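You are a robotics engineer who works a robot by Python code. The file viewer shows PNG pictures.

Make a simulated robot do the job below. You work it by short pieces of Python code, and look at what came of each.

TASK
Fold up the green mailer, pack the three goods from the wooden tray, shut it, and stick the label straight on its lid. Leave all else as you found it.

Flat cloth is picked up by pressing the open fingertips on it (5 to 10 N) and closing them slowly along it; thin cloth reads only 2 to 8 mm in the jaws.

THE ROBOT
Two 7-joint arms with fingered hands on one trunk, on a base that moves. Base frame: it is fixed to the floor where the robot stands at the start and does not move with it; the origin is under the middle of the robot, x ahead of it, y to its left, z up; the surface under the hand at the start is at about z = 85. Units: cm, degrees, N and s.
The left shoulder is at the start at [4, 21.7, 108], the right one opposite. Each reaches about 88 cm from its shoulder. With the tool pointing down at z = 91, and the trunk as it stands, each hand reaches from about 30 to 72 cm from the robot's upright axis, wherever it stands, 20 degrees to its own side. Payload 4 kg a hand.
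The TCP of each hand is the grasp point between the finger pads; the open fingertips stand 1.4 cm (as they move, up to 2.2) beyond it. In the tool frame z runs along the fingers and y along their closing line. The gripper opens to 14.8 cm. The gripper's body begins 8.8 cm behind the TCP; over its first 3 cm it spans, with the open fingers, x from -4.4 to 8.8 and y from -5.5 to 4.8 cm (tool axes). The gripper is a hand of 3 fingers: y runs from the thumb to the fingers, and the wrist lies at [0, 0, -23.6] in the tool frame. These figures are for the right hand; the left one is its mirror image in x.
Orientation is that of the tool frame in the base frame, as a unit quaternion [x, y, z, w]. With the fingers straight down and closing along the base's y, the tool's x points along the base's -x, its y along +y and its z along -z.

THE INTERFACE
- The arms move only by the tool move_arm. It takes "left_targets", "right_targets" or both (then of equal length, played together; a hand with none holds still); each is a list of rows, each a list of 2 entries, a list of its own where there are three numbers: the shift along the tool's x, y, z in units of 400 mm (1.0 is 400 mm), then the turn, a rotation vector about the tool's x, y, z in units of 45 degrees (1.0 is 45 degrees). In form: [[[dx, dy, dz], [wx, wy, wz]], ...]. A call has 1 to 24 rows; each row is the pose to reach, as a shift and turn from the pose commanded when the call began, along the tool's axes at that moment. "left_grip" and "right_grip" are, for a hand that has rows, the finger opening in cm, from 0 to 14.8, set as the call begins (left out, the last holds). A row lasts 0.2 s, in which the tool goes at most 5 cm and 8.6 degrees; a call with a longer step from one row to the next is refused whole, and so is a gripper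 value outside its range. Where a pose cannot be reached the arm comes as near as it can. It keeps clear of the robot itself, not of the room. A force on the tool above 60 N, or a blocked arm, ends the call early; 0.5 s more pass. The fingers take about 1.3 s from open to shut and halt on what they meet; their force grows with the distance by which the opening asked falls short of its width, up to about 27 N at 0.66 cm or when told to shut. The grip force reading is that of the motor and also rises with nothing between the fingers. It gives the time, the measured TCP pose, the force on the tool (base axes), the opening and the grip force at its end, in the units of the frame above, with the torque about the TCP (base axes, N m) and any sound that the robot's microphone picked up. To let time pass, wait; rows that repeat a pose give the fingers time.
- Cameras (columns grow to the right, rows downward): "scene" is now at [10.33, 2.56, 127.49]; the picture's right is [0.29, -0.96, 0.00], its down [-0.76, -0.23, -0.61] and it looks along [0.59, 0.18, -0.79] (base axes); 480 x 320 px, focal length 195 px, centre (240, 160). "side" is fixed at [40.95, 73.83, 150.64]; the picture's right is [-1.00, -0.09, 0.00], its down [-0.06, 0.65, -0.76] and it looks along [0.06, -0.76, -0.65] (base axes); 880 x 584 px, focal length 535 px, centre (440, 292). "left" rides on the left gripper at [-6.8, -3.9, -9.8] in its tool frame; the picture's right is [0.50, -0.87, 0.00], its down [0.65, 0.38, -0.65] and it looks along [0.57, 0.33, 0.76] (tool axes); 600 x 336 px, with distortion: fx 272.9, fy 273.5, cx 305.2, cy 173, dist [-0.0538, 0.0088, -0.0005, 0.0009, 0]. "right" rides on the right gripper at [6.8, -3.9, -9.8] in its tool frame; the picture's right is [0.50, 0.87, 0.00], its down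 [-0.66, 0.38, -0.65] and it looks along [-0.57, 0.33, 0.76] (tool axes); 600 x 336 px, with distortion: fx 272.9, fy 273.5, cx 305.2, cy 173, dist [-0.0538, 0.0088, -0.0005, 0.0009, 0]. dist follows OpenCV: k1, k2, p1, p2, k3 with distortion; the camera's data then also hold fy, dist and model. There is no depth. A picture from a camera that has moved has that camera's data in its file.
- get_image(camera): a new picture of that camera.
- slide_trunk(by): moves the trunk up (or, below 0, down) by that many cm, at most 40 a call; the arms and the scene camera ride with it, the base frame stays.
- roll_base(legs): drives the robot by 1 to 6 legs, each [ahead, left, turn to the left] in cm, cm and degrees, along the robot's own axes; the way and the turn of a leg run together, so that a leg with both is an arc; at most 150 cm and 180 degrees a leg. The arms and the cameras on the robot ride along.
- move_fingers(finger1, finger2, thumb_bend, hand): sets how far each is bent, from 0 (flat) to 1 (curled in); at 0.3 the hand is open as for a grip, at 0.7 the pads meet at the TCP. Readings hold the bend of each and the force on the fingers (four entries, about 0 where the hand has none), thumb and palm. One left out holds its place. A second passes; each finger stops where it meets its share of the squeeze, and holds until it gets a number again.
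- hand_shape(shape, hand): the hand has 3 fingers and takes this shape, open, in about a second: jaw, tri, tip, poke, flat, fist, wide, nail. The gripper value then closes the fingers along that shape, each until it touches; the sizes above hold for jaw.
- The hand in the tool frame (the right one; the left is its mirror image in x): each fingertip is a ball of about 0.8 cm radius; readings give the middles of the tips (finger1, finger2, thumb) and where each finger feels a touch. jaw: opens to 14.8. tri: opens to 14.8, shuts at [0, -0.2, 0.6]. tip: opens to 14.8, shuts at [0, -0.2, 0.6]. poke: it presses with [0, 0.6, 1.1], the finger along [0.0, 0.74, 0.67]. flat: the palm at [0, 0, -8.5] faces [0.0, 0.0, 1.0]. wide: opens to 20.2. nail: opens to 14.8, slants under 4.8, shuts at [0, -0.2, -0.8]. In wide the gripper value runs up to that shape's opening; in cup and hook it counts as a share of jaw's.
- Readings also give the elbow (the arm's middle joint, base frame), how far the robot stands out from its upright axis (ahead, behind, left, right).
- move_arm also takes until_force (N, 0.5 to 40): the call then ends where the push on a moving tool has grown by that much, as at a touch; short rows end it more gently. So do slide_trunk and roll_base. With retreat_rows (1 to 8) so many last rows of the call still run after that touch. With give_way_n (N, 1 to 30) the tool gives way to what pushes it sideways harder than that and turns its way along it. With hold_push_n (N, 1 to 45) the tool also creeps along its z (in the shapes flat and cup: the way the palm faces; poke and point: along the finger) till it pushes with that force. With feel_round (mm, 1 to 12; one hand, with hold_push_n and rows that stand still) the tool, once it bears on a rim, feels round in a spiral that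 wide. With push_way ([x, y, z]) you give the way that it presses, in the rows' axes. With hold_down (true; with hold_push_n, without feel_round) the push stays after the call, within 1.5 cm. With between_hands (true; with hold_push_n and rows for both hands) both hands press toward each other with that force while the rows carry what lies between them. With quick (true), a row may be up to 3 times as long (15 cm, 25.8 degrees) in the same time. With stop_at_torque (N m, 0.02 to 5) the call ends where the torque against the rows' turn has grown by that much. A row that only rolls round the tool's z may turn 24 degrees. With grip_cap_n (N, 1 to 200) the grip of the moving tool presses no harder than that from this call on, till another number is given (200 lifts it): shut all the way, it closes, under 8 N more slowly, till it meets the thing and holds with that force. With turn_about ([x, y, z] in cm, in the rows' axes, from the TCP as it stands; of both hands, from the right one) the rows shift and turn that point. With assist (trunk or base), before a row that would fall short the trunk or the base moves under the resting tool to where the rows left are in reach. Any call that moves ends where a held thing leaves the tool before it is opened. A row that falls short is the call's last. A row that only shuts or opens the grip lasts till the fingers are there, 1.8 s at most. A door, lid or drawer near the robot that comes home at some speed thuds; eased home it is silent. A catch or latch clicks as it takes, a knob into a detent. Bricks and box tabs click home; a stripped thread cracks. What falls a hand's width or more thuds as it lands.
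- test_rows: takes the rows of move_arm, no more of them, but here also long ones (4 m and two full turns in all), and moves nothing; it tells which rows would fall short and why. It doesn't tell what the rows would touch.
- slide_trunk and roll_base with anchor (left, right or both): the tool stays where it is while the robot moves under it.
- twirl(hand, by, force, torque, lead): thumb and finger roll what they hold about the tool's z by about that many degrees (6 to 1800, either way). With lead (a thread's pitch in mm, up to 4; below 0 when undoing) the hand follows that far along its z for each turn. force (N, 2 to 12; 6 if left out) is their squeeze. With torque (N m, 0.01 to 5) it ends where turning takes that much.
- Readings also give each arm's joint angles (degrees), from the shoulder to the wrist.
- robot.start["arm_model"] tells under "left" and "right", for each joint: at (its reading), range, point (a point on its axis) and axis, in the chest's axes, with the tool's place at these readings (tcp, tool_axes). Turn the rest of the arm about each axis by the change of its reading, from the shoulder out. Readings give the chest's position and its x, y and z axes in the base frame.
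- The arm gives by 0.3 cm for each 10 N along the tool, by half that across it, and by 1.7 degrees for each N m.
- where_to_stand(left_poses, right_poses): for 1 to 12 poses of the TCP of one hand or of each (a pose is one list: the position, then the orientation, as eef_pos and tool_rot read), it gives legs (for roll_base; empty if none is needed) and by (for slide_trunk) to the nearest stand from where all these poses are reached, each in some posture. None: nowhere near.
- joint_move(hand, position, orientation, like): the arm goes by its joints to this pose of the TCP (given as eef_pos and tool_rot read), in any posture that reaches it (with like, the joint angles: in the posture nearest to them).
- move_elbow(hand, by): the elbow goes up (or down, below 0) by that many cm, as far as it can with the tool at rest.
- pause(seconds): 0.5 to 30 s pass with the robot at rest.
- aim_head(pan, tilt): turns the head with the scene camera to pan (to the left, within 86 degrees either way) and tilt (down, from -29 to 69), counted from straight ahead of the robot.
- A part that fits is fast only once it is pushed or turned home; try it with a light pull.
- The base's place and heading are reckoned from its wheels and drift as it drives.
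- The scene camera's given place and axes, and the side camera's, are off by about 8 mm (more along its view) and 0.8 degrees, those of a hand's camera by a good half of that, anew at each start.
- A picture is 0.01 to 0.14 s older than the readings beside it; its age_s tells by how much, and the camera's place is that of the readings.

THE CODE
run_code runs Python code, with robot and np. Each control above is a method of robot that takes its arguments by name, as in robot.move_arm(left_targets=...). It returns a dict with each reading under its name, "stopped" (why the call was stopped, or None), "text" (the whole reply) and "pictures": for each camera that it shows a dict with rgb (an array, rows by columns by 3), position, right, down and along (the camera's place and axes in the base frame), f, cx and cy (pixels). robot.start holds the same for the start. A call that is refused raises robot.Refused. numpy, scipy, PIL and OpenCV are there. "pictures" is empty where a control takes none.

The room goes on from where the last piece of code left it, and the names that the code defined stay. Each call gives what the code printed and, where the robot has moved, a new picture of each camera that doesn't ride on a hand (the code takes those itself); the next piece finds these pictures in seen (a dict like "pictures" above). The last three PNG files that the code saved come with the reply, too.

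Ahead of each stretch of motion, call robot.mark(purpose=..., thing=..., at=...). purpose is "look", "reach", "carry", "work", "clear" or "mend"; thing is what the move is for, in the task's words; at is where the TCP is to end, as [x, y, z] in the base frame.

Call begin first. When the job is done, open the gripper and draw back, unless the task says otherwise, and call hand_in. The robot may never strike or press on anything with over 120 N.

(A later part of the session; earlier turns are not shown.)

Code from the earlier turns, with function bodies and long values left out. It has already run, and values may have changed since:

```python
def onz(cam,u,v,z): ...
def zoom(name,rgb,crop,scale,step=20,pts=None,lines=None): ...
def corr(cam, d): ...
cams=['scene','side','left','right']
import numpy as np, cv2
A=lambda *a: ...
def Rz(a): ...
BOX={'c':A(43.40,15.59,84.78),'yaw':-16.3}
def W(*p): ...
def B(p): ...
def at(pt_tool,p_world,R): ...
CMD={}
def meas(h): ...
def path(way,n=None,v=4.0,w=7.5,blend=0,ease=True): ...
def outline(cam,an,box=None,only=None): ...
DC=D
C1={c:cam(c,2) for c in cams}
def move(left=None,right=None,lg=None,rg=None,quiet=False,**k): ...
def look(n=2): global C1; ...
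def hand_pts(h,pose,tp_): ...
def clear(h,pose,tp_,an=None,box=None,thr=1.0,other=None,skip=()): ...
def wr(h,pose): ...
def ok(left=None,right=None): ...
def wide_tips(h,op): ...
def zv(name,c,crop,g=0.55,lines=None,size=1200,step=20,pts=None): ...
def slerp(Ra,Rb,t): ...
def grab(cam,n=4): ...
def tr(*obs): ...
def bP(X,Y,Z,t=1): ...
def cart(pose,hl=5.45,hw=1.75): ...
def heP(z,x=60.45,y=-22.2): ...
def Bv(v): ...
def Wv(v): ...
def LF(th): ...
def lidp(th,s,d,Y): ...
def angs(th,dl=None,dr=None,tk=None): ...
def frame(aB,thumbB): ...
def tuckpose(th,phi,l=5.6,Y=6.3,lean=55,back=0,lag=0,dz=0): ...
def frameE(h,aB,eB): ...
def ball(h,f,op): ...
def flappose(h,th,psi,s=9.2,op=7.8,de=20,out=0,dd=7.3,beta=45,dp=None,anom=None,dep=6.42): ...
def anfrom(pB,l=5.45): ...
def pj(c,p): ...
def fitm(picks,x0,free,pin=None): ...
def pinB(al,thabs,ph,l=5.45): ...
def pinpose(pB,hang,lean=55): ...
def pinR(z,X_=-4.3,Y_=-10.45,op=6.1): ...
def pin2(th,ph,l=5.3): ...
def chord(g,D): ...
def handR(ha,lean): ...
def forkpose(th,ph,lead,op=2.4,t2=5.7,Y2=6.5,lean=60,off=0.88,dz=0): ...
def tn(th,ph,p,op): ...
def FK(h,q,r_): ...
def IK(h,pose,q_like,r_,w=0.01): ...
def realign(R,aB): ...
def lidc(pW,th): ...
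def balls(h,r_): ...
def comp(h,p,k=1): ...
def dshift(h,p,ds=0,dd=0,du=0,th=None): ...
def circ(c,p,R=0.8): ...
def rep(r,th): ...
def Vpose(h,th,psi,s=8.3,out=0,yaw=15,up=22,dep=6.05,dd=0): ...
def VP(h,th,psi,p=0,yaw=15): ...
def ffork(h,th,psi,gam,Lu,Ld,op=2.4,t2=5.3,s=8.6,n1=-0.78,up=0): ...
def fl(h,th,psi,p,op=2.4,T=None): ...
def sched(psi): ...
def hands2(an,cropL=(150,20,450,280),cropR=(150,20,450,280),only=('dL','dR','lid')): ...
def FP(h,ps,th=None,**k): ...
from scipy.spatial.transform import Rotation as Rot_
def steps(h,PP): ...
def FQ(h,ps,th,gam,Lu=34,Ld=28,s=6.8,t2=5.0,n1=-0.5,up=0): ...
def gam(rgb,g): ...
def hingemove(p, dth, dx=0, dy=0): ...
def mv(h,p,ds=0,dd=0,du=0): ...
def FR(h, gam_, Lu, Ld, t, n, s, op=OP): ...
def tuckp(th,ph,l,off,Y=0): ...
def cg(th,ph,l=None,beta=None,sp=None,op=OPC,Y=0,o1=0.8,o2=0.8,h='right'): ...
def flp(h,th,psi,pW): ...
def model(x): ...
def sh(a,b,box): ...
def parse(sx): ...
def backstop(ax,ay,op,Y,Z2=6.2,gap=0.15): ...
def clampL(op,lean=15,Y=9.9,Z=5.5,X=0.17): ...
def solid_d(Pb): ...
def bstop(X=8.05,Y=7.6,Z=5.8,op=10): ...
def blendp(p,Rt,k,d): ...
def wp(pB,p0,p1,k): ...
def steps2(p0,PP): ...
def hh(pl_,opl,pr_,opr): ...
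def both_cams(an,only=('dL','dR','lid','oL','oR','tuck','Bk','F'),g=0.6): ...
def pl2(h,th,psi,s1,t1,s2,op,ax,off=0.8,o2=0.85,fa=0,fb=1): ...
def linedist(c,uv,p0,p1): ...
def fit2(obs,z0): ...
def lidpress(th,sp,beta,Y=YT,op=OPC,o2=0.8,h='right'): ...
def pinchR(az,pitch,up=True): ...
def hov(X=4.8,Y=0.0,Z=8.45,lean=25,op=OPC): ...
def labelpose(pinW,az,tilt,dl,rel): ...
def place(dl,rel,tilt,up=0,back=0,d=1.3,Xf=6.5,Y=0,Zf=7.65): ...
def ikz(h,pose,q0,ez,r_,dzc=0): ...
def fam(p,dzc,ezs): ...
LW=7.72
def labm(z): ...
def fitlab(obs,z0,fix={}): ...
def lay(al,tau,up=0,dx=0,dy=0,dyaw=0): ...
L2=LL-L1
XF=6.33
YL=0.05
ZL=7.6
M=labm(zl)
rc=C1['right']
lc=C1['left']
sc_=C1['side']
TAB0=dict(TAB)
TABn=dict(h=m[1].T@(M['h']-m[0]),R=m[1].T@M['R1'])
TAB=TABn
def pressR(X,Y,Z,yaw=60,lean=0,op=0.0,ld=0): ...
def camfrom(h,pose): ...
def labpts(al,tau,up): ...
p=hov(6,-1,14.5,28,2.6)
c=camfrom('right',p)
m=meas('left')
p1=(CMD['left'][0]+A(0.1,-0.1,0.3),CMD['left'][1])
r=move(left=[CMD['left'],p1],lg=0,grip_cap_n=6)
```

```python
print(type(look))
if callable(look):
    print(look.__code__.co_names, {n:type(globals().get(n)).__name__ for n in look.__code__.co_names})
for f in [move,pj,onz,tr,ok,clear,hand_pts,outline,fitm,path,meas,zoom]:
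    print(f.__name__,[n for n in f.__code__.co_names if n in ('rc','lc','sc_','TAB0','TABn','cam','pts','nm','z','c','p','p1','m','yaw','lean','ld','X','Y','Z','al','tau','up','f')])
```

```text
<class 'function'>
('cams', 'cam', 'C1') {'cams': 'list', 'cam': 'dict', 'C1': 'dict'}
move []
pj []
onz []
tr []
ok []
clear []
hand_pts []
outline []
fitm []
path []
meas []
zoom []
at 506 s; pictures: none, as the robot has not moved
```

```python
def cam(n):
    return robot.get_image(camera=n)['pictures'][n]
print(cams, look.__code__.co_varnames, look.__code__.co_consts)
try:
    look()
except Exception as e:
    print('err',e)
    def cam(n,k=2):
        cs=[robot.get_image(camera=n)['pictures'][n] for _ in range(k)]
        c=dict(cs[-1]); c['rgb']=np.mean([x['rgb'].astype(float) for x in cs],0).astype(np.uint8); return c
    look()
print({k:list(v.keys()) for k,v in C1.items()})
print([ (k,np.round(C1[k]['position'],2)) for k in C1], np.round(sc_['position'],2), np.round(rc['position'],2), np.round(rc['along'],3), np.round(C1['right']['along'],3), np.round(sc_['along'],3), np.round(C1['side']['along'],3))
print(list(rc.keys()))
both_cams(None,g=0.8).save('/tmp/a.png')
zv('/tmp/b.png',C1['side'],(360,220,520,380),0.8,step=20,size=1200)
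```

```text
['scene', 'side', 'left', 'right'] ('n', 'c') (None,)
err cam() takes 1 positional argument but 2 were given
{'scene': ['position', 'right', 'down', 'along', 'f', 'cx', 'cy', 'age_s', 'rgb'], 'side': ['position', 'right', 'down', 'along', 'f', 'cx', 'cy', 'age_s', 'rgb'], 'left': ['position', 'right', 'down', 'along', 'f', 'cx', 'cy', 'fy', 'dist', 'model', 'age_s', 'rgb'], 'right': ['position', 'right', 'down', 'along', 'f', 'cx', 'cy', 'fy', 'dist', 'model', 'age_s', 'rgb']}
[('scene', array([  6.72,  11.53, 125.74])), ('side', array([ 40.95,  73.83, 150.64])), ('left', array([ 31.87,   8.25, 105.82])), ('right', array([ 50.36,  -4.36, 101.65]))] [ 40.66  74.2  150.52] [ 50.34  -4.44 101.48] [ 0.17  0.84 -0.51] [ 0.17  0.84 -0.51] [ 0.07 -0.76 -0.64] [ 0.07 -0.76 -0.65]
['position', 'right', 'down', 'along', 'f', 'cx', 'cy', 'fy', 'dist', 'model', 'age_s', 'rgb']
at 506 s; pictures: a.png, b.png
```

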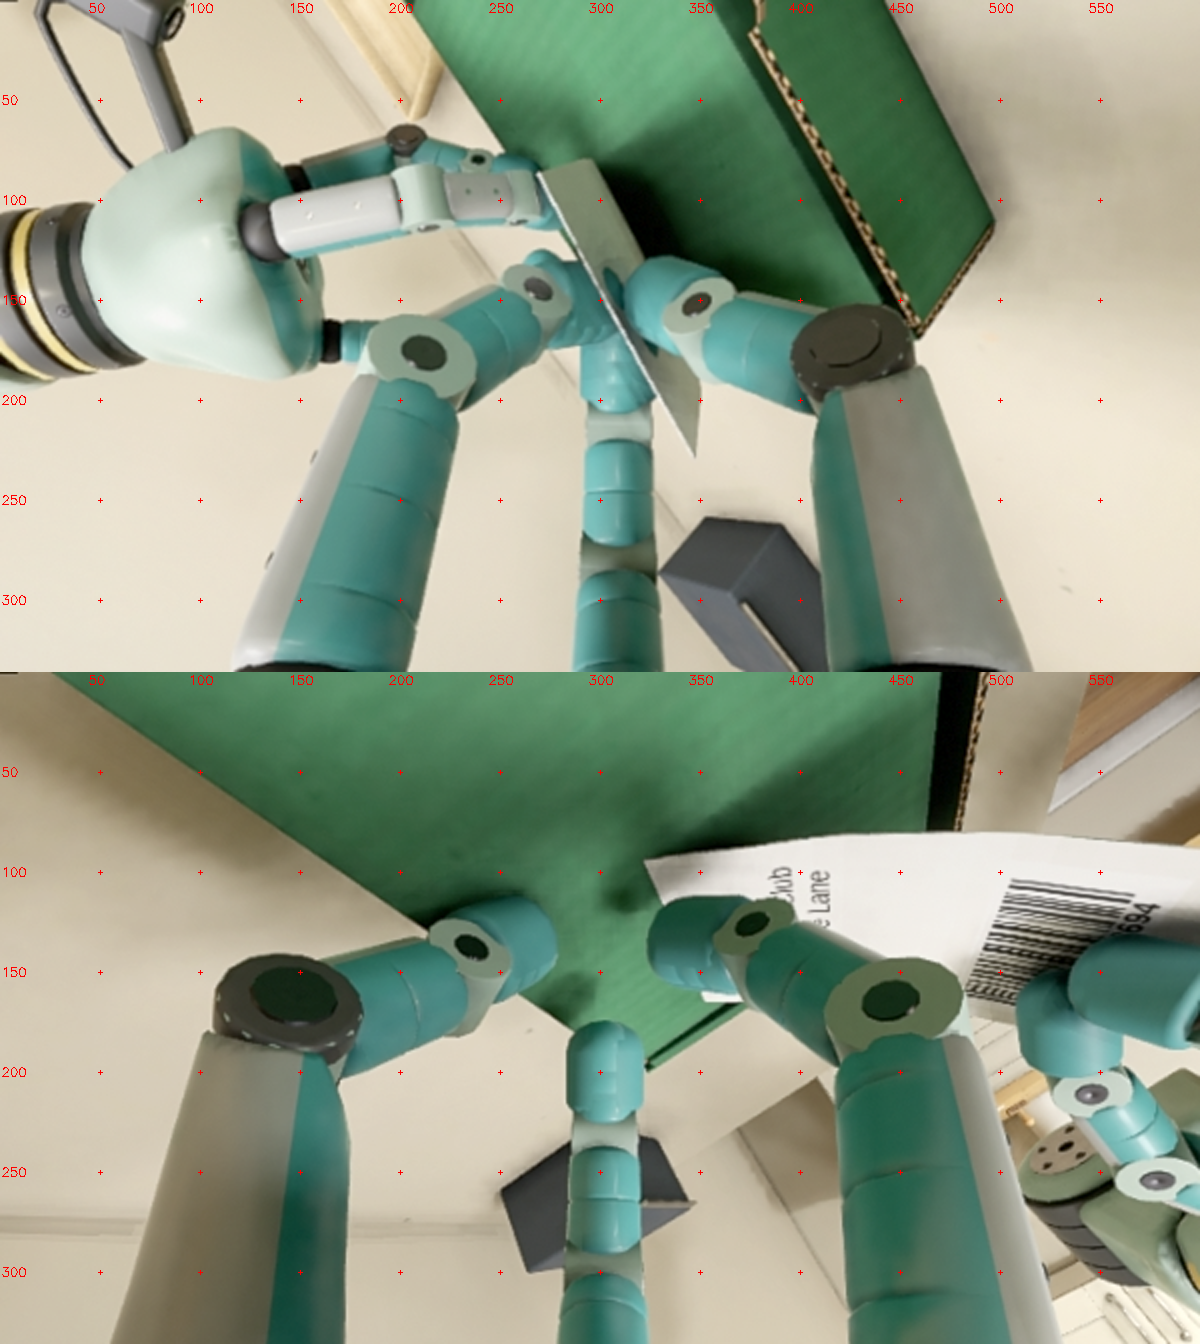

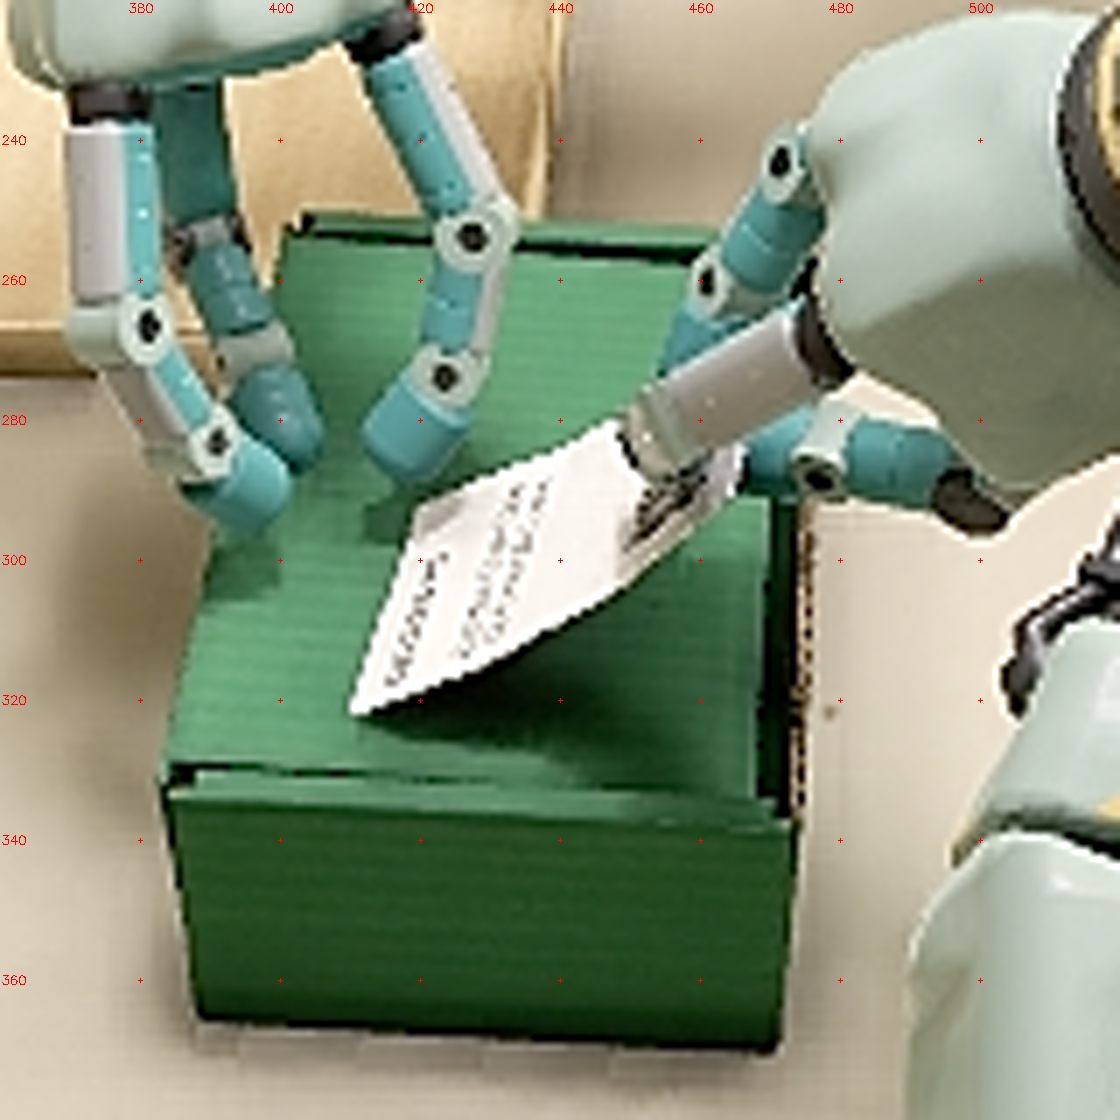

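```python
def cam(n,k=2): return corr(grab(n,k),DC[n])
look()
print(np.round(C1['side']['position'],2),np.round(C1['right']['position'],2),np.round(rc['position'],2))
zv('/tmp/a.png',C1['left'],(240,60,400,240),0.9,step=20,size=1100)
zv('/tmp/b.png',C1['right'],(300,50,600,220),0.9,step=20,size=1200)
```

```text
[ 40.66  74.2  150.52] [ 50.34  -4.44 101.48] [ 50.34  -4.44 101.48]
at 506 s; pictures: a.png, b.png
```

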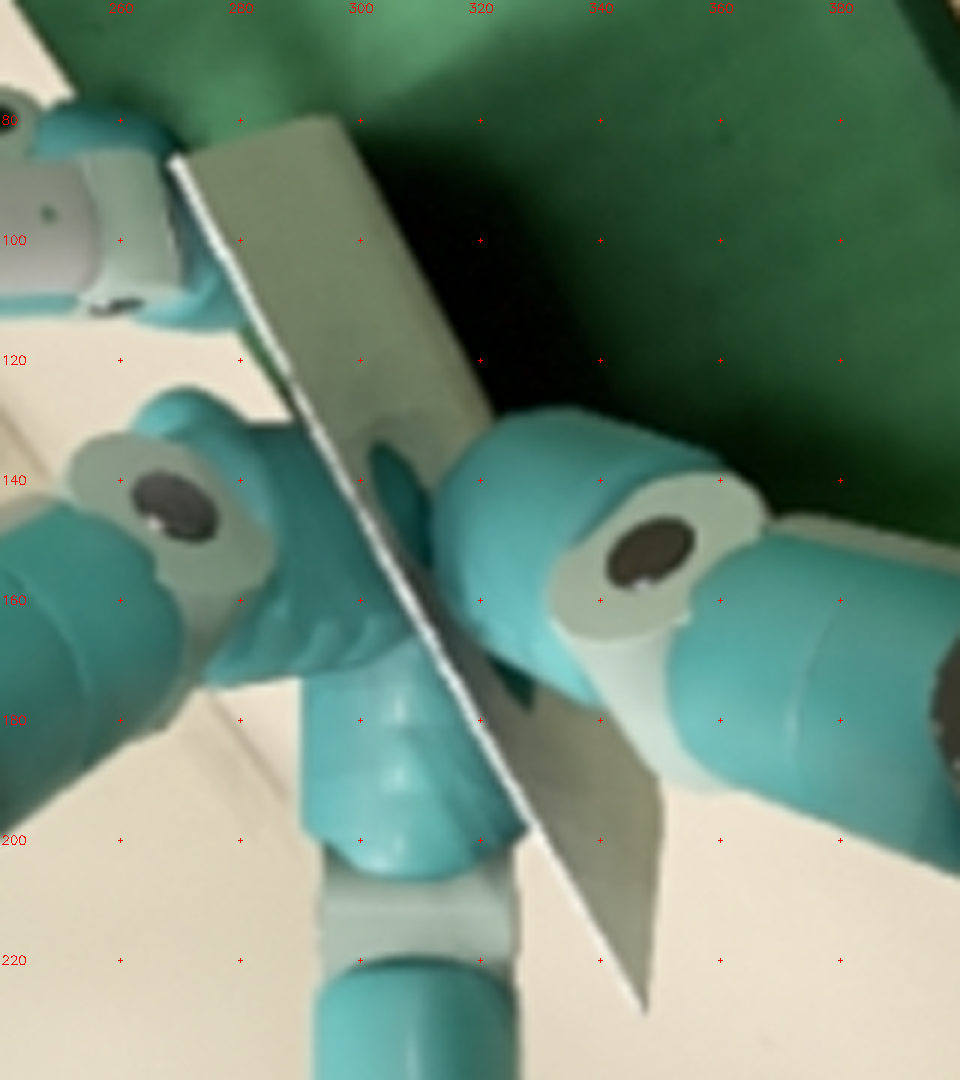

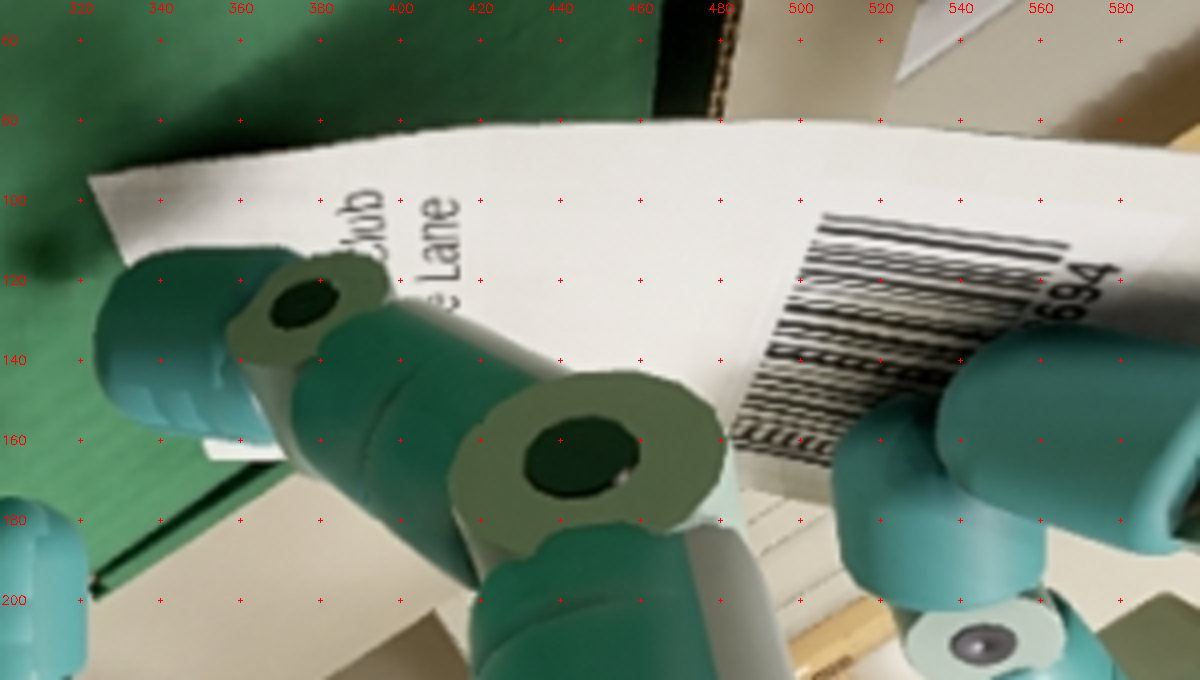

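```python
Lc,Rc,Sd=C1['left'],C1['right'],C1['side']
obs=[(Lc,'nR',(269,86)),(Lc,'nL',(347.5,228.5)),(Lc,'hR',(296,79)),(Rc,'fR',(322,94)),(Rc,'fL',(351.5,165)),(Rc,'hR',(503,79.5)),(Sd,'fL',(410,322.3)),(Sd,'fR',(419.5,292.5)),(Sd,'hL',(448,305))]
zl=fitlab(obs,[41.8,10.4,100.2,-6,52,-22,0,3.85],{7:3.85}); M=labm(zl)
m=meas('left'); TABn=dict(h=m[1].T@(M['h']-m[0]),R=m[1].T@M['R1']); print(TABn, m[1].T@(M['n']-m[0]))
for t in r['left_fingertips']:
    b_=m[0]+m[1]@(A(*t)+A(0,0,0.27)); print((M['R1'].T@(b_-M['n'])).round(2))
print((M['R1'].T@(m[0]+m[1]@A(*r['left_touch'][2])-M['n'])).round(2))
print({k:B(M[k]).round(2).tolist() for k in ('n','h','f','fL','fR')})
r2=robot.pause(seconds=0.5) if False else None
```

```text
lab [ 41.88  10.2   99.92  -3.88  53.86 -17.89   3.05   3.85] res [-0.04, -0.07, 0.02, 0.08, -0.15, -0.2, -0.07, 0.02, -0.04, 0.08, 0.2, 0.04, -0.17, 0.13, 0.05, 0.13, -0.0, 0.16]
{'h': array([ 0.89, -0.64,  3.24]), 'R': array([[ 0.34,  0.94,  0.03],
       [-0.08, -0.  ,  1.  ],
       [ 0.94, -0.34,  0.07]])} [-0.41 -0.34 -0.37]
[ 0.94 -0.54  0.59]
[1.32 0.56 0.61]
[ 1.24 -0.09 -0.7 ]
[ 0.91  0.15 -0.15]
{'n': [-5.63, 5.38, 14.92], 'h': [-3.37, 5.21, 11.81], 'f': [2.81, 4.62, 7.3], 'fL': [3.26, 8.45, 7.43], 'fR': [2.36, 0.79, 7.18]}
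at 506 s; pictures: none, as the robot has not moved
```

```python
TAB=TABn
def labdist(al,tau,up,dx,dy,dyaw,pr_,opr):
    Rw=Rz(BOX['yaw']+dyaw); f_=W(XF+dx,YL+dy,ZL+up); a_=np.radians(al); t_=np.radians(tau)
    h_=f_+Rw@A(-L2*np.cos(a_),0,L2*np.sin(a_)); n_=h_+Rw@A(-3.85*np.cos(t_),0,3.85*np.sin(t_))
    S_=[f_+(h_-f_)*s for s in np.linspace(0,1,16)]+[h_+(n_-h_)*s for s in np.linspace(0,1,8)]
    S_=np.array([p_+Rw@A(0,w_,0) for p_ in S_ for w_ in np.linspace(-LW/2,LW/2,16)])
    _,Q2,R2=hand_pts('right',pr_,wide_tips('right',opr))
    return round(float((np.linalg.norm(S_[:,None]-Q2[None],axis=2)-R2[None]).min()),1)
dx0,dy0=2.81-XF,4.62-YL
print(labdist(36,54,-0.2,dx0,dy0,-4.3,CMD['right'],2.6), lay(36,54,-0.25,dx0,dy0,-4.3)[0], CMD['left'][0])
PL=path([CMD['left'],lay(45,36,0.6,dx0,dy0+0.2,-3),lay(45,28,1.5,dx0+0.3,dy0+0.2,-1)],n=5,blend=0)
print(steps('left',PL), ok(left=PL))
print([hh(p_,0.3,CMD['right'],2.6) for p_ in PL], labdist(45,28,1.5,dx0+0.3,dy0+0.2,-1,CMD['right'],2.6), [round(wr('left',p_),1) for p_ in PL])
print(ikz('left',PL[-1],r['left_joint angles'],106,r))
```

```text
0.9 [42.51 10.29 99.79] [42.46 10.32 99.74]
[(0.22, 3.5), (0.41, 6.5), (0.41, 6.5), (0.44, 6.4), (0.25, 3.5)] left hand would fall short: row 4, 5 (row 4: joint 4 at its end (1 is at the shoulder); short by 0.3 cm and 4.0 degrees; the last pose is in reach wit
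[5.8, 5.9, 6.0, 6.0, 6.1] -0.7 [np.float64(31.2), np.float64(29.1), np.float64(27.3), np.float64(25.9), np.float64(25.3)]
(array([  88.26,   24.03,  -77.12,  147.35,   77.76, -130.69,  142.94]), 4.8414464513646814e-14, -3.348305914839898, array([ 35.06,  42.72, 106.  ]))
at 506 s; pictures: scene, side
```

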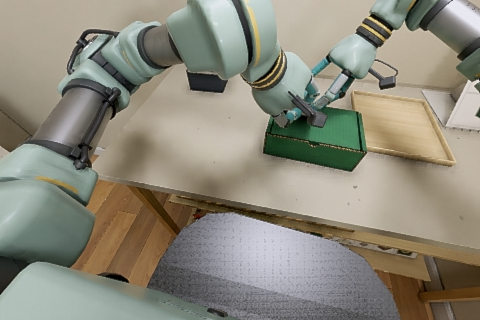

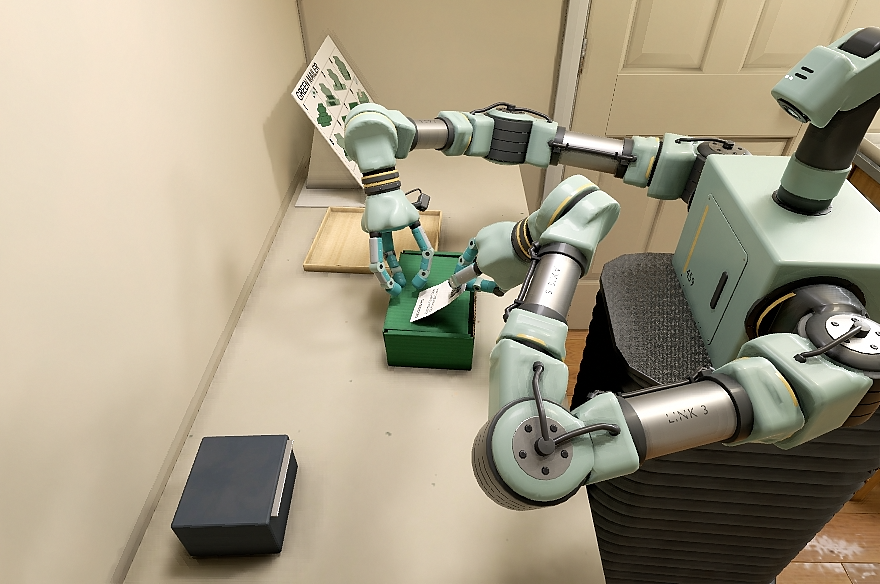

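```python
for tau in (44,40,36,32):
    print(tau,[round(wr('left',lay(tau+14,tau,1.0,dx,dy)),1) for dx,dy in ((dx0,dy0+1),(0,0))], round(wr('left',lay(20,40,0)),1), round(wr('left',lay(1,46,0)),1), round(wr('left',lay(1,55,0)),1))
pe=lay(56,42,0.9,dx0-0.5,dy0+1.0,-2)
PL=path([CMD['left'],pe],n=4,blend=0)
print(steps('left',PL), ok(left=PL), labdist(56,42,0.9,dx0-0.5,dy0+1.0,-2,CMD['right'],2.6), wr('left',pe), pe[0])
```

```text
44 [np.float64(30.9), np.float64(36.4)] 31.5 32.5 35.4
40 [np.float64(29.1), np.float64(34.6)] 31.5 32.5 35.4
36 [np.float64(27.3), np.float64(33.0)] 31.5 32.5 35.4
32 [np.float64(25.8), np.float64(31.6)] 31.5 32.5 35.4
[(0.5, 2.3), (0.91, 4.1), (0.91, 4.1), (0.5, 2.3)] OK 0.2 29.460275058265296 [ 43.3   10.94 102.37]
at 506 s; pictures: scene, side
```

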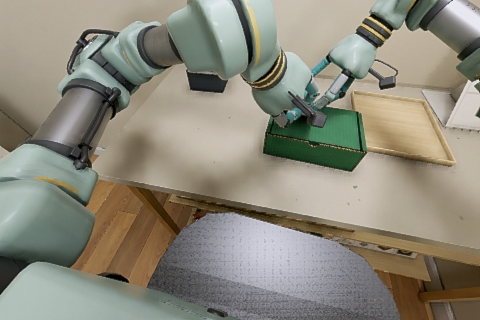

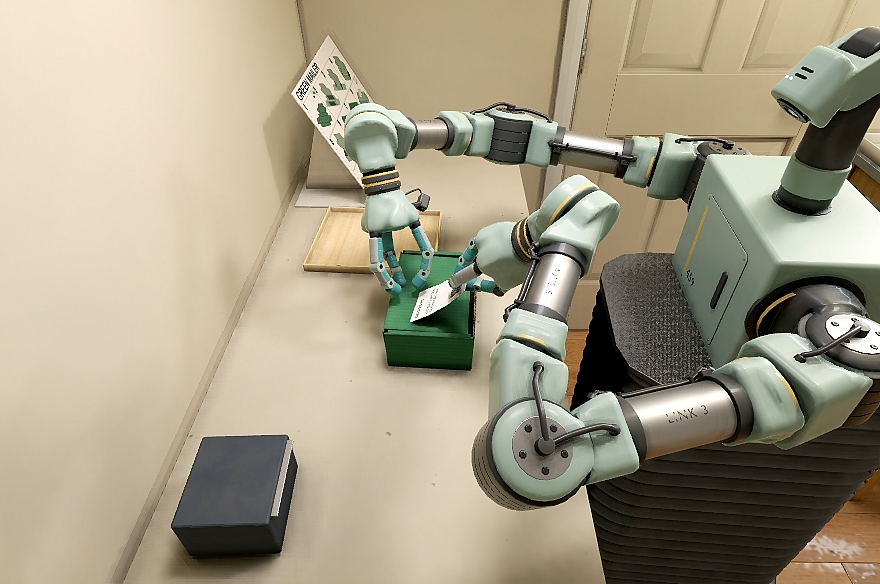

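```python
pe=lay(56,43,0.9,dx0-0.6,dy0+1.3,-2)
PL=path([CMD['left'],pe],n=4,blend=0)
robot.mark(purpose='mend',thing='label',at=pe[0].round(1).tolist())
r=move(left=PL)
look(); both_cams(None,g=0.8).save('/tmp/a.png')
zv('/tmp/b.png',C1['side'],(360,220,520,380),0.8,step=20,size=1200)
```

```text
t 507.4 stopped: None
  left tcpB [-4.08  6.42 17.37] F_B [ 0.2 -0.6  0.1] open 0.65 gf 6.1 ff [0.0, 0.0, 0.0, 0.0, 2.8, 0.1] q [89.8, 27.2, -64.6, 138.9, 96.0, -121.4, 132.3]
     tipsB [[-3.8, 5.7, 17.36], [-3.47, 6.79, 17.12], [-4.45, 6.17, 16.21]]
  + left_touch : [None, None, [-0.01, -0.5, 0.52]]
  + right_touch : [None, None, [-0.48, -2.2, 1.58]]
  + left joints allow a turn about the tool's z of : [320.0, -40.0]
  + stops so far : 1
   left err [ 0.19  0.01 -0.03] 0.2 elbow [34.08, 45.11, 107.92]
at 507 s; pictures: scene, side, a.png, b.png
```

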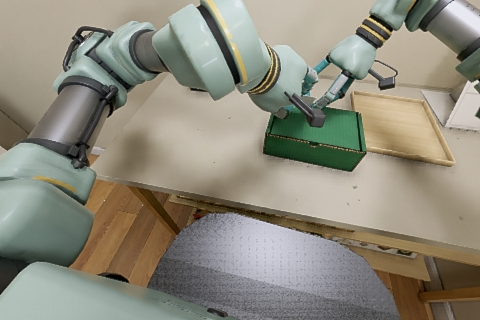

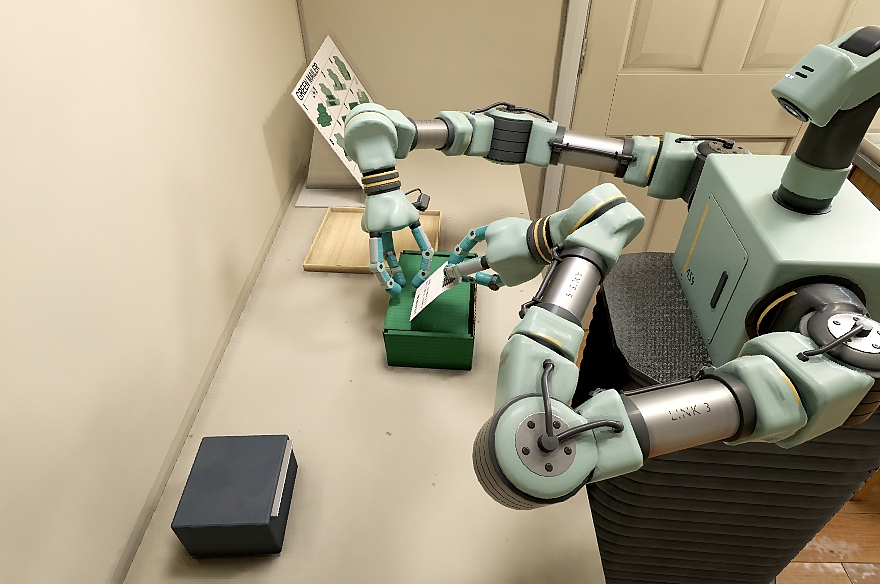

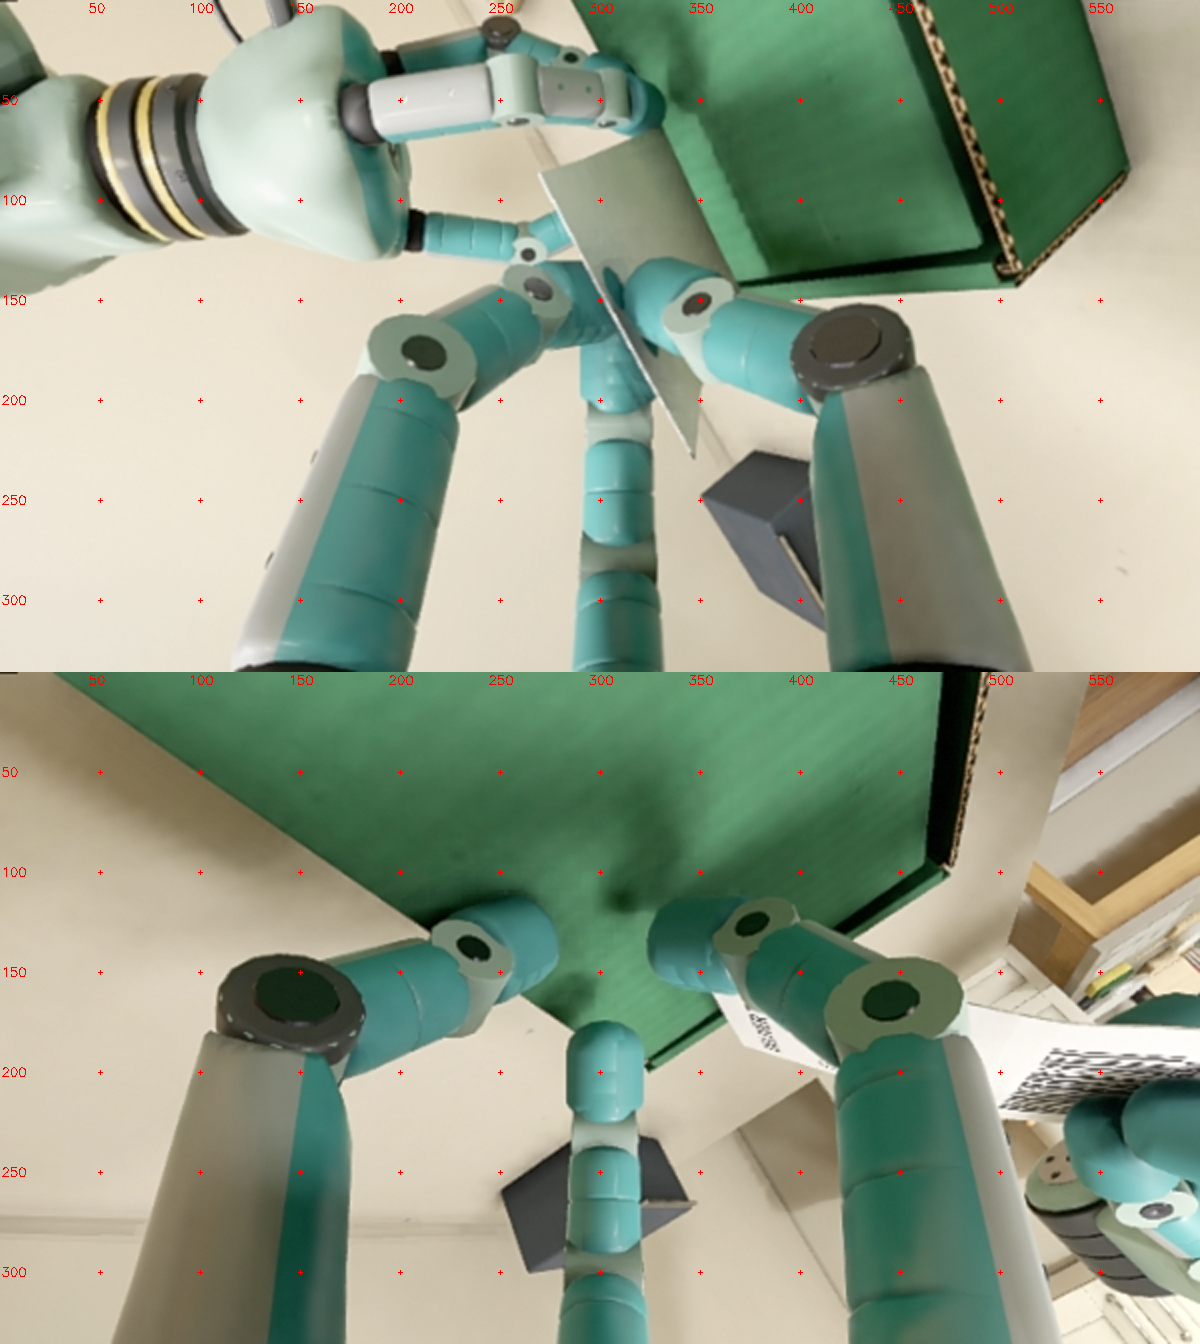

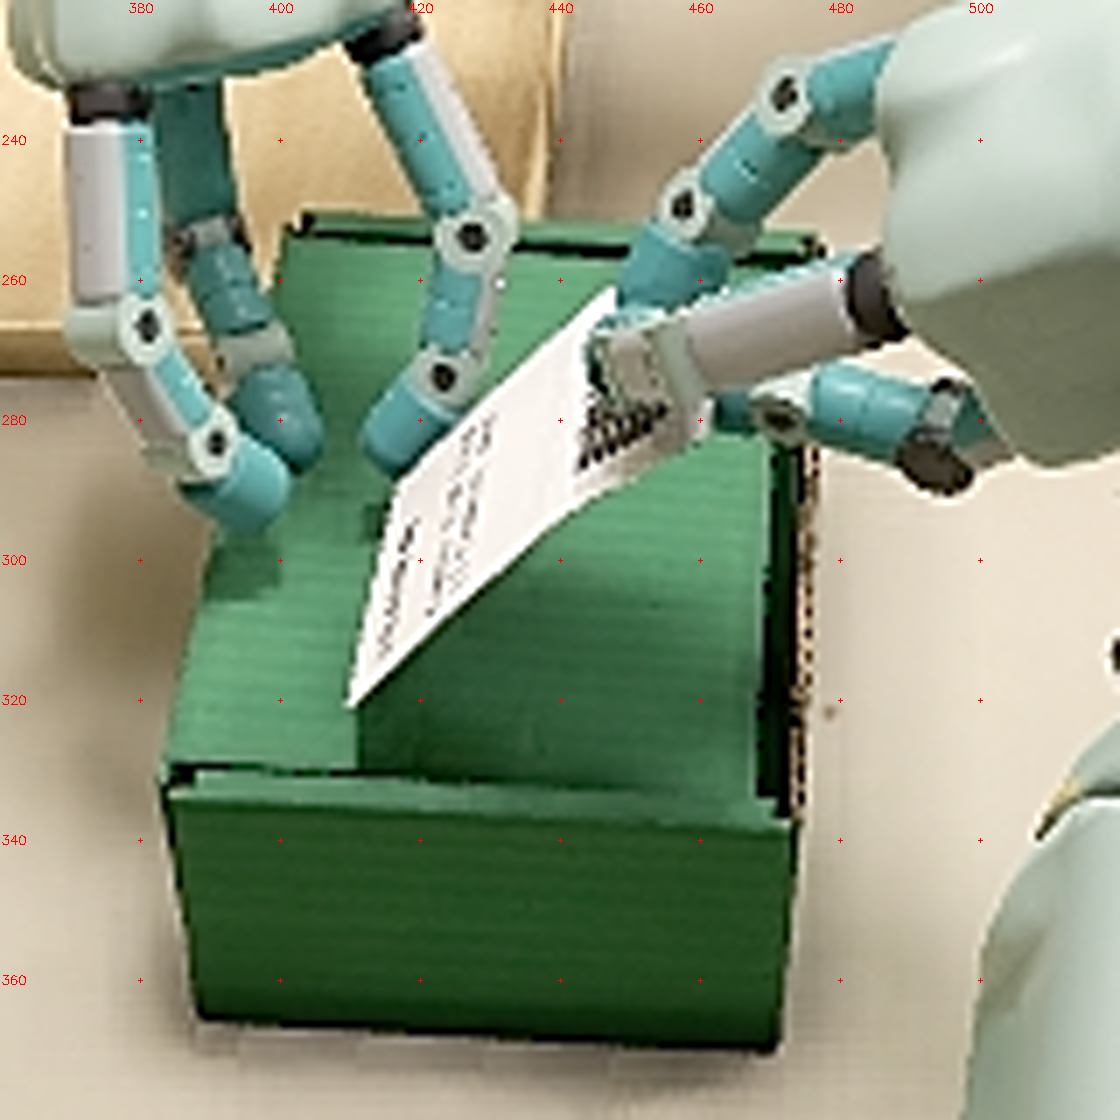

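```python
HR=pressR(7.3,1.3,15,60,12,0,-45)
c0=CMD['right']
w1=(c0[0]+A(0.6,-0.6,2.5),slerp(c0[1],HR[1],0.12)) if slerp.__code__.co_argcount==3 else None
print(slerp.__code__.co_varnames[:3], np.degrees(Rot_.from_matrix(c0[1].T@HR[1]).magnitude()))
N=12
PR=path([c0,w1,HR],n=N,blend=1)
keys=[]
for i in range(N):
    s=np.clip((i+1-2)/(N-2),0,1); s=s*s*(3-2*s)
    keys.append((56+(52-56)*s,43+(36-43)*s,0.9+0.3*s,(dx0-0.6)*(1-s),(dy0+1.3)*(1-s),-2*(1-s)))
PL=[lay(*k) for k in keys]
print(steps('right',PR)); print(steps('left',PL))
print(ok(left=PL,right=PR)); print([labdist(*k,p_,2.6) for k,p_ in zip(keys,PR)]); print([hh(a_,0.3,b_,2.6) for a_,b_ in zip(PL,PR)]); print([round(wr('right',p_),1) for p_ in PR],[round(wr('left',p_),1) for p_ in PL])
print([np.round([B(p_[0]+p_[1]@ball('right',f_,2.6))[2] for f_ in range(3)],1).tolist() for p_ in PR[:5]])
```

```text
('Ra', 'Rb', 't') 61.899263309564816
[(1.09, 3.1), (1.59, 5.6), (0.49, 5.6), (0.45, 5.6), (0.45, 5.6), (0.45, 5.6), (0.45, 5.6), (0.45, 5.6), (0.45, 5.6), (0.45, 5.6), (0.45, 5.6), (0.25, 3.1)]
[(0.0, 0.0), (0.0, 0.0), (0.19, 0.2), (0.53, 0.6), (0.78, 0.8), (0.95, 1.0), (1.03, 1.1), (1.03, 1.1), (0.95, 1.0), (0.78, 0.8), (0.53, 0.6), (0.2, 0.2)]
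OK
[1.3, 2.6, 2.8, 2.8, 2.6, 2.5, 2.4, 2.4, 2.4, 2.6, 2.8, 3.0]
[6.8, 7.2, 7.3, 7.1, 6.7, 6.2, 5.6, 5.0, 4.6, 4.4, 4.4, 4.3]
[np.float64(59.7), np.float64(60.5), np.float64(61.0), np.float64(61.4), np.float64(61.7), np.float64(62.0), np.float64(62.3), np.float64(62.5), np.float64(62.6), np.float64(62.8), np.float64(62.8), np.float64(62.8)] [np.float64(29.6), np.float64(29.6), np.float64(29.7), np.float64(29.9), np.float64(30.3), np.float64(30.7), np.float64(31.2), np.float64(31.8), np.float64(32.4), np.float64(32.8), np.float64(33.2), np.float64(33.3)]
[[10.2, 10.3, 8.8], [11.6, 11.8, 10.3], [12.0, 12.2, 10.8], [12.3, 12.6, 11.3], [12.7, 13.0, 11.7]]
at 507 s; pictures: scene, side
```

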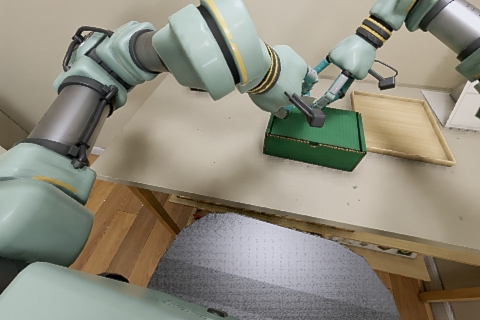

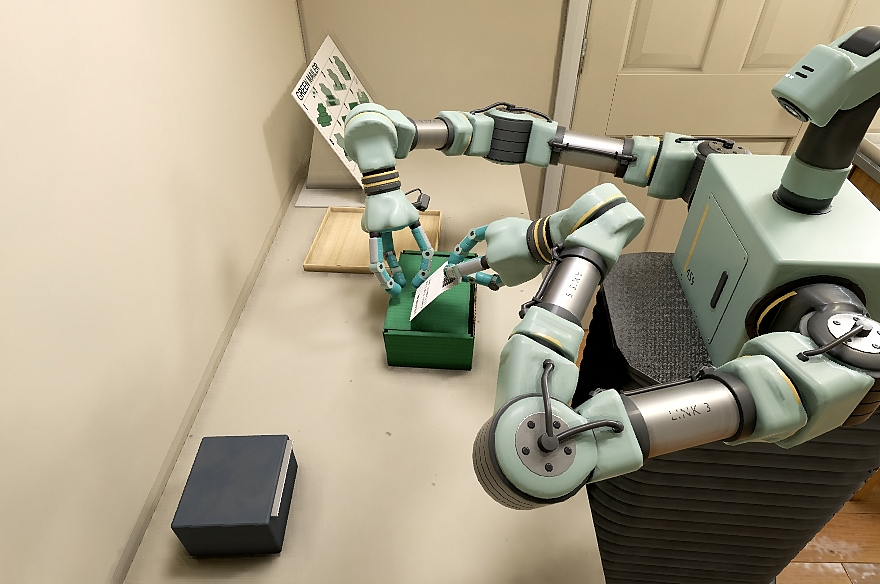

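```python
w1=(c0[0]+A(0.1,-0.1,2.2),slerp(c0[1],HR[1],0.06))
PR=[(c0[0]+A(0,0,1.0),c0[1])]+path([(c0[0]+A(0,0,1.0),c0[1]),(c0[0]+A(0.8,-0.5,3.0),slerp(c0[1],HR[1],0.2)),HR],n=N-1,blend=1)
print(steps('right',PR),[labdist(*k,p_,2.6) for k,p_ in zip(keys,PR)])
robot.mark(purpose='carry',thing='label',at=PL[-1][0].round(1).tolist())
r=move(left=PL,right=PR)
look(); both_cams(None,g=0.8).save('/tmp/a.png')
zv('/tmp/b.png',C1['side'],(350,220,510,380),0.8,step=20,size=1200)
```

```text
[(1.0, 0.0), (0.6, 3.4), (1.09, 6.1), (0.75, 6.1), (0.48, 6.1), (0.48, 6.1), (0.48, 6.1), (0.48, 6.1), (0.48, 6.1), (0.48, 6.1), (0.48, 6.1), (0.26, 3.4)] [1.0, 1.5, 2.3, 2.6, 2.4, 2.3, 2.3, 2.3, 2.3, 2.5, 2.8, 3.0]
t 511.1 stopped: None
  left tcpB [-0.79  0.34 17.13] F_B [-0.11 -1.    0.2 ] open 0.65 gf 6.2 ff [0.0, 0.1, 0.0, 0.0, 2.7, 0.1] q [87.6, 16.0, -70.0, 131.2, 83.5, -126.2, 134.1]
     tipsB [[-0.49, -0.37, 17.15], [-0.17, 0.73, 16.95], [-1.01, 0.07, 15.94]]
  right tcpB [ 7.49  1.29 15.79] F_B [-0.1  0.3  0.3] open 2.74 gf 0.0 ff [0.1, 0.1, 0.0, 0.0, 0.0, 0.0] q [109.0, 3.9, -95.0, 42.5, -108.6, 128.5, -4.6]
     tipsB [[6.41, -0.47, 15.22], [6.33, 3.13, 15.63], [9.47, 1.29, 14.85]]
  + left_touch : [None, None, [0.02, -0.47, 0.41]]
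  + left joints allow a turn about the tool's z of : [360.0, -40.0]
  + right joints allow a turn about the tool's z of : [190.0, -160.0]
  + stops so far : 1
   left err [0.1  0.02 0.03] 0.3 elbow [36.43, 38.18, 105.73]
   right err [ 0.06  0.12 -0.06] 0.4 elbow [35.18, -12.26, 118.3]
at 511 s; pictures: scene, side, a.png, b.png
```

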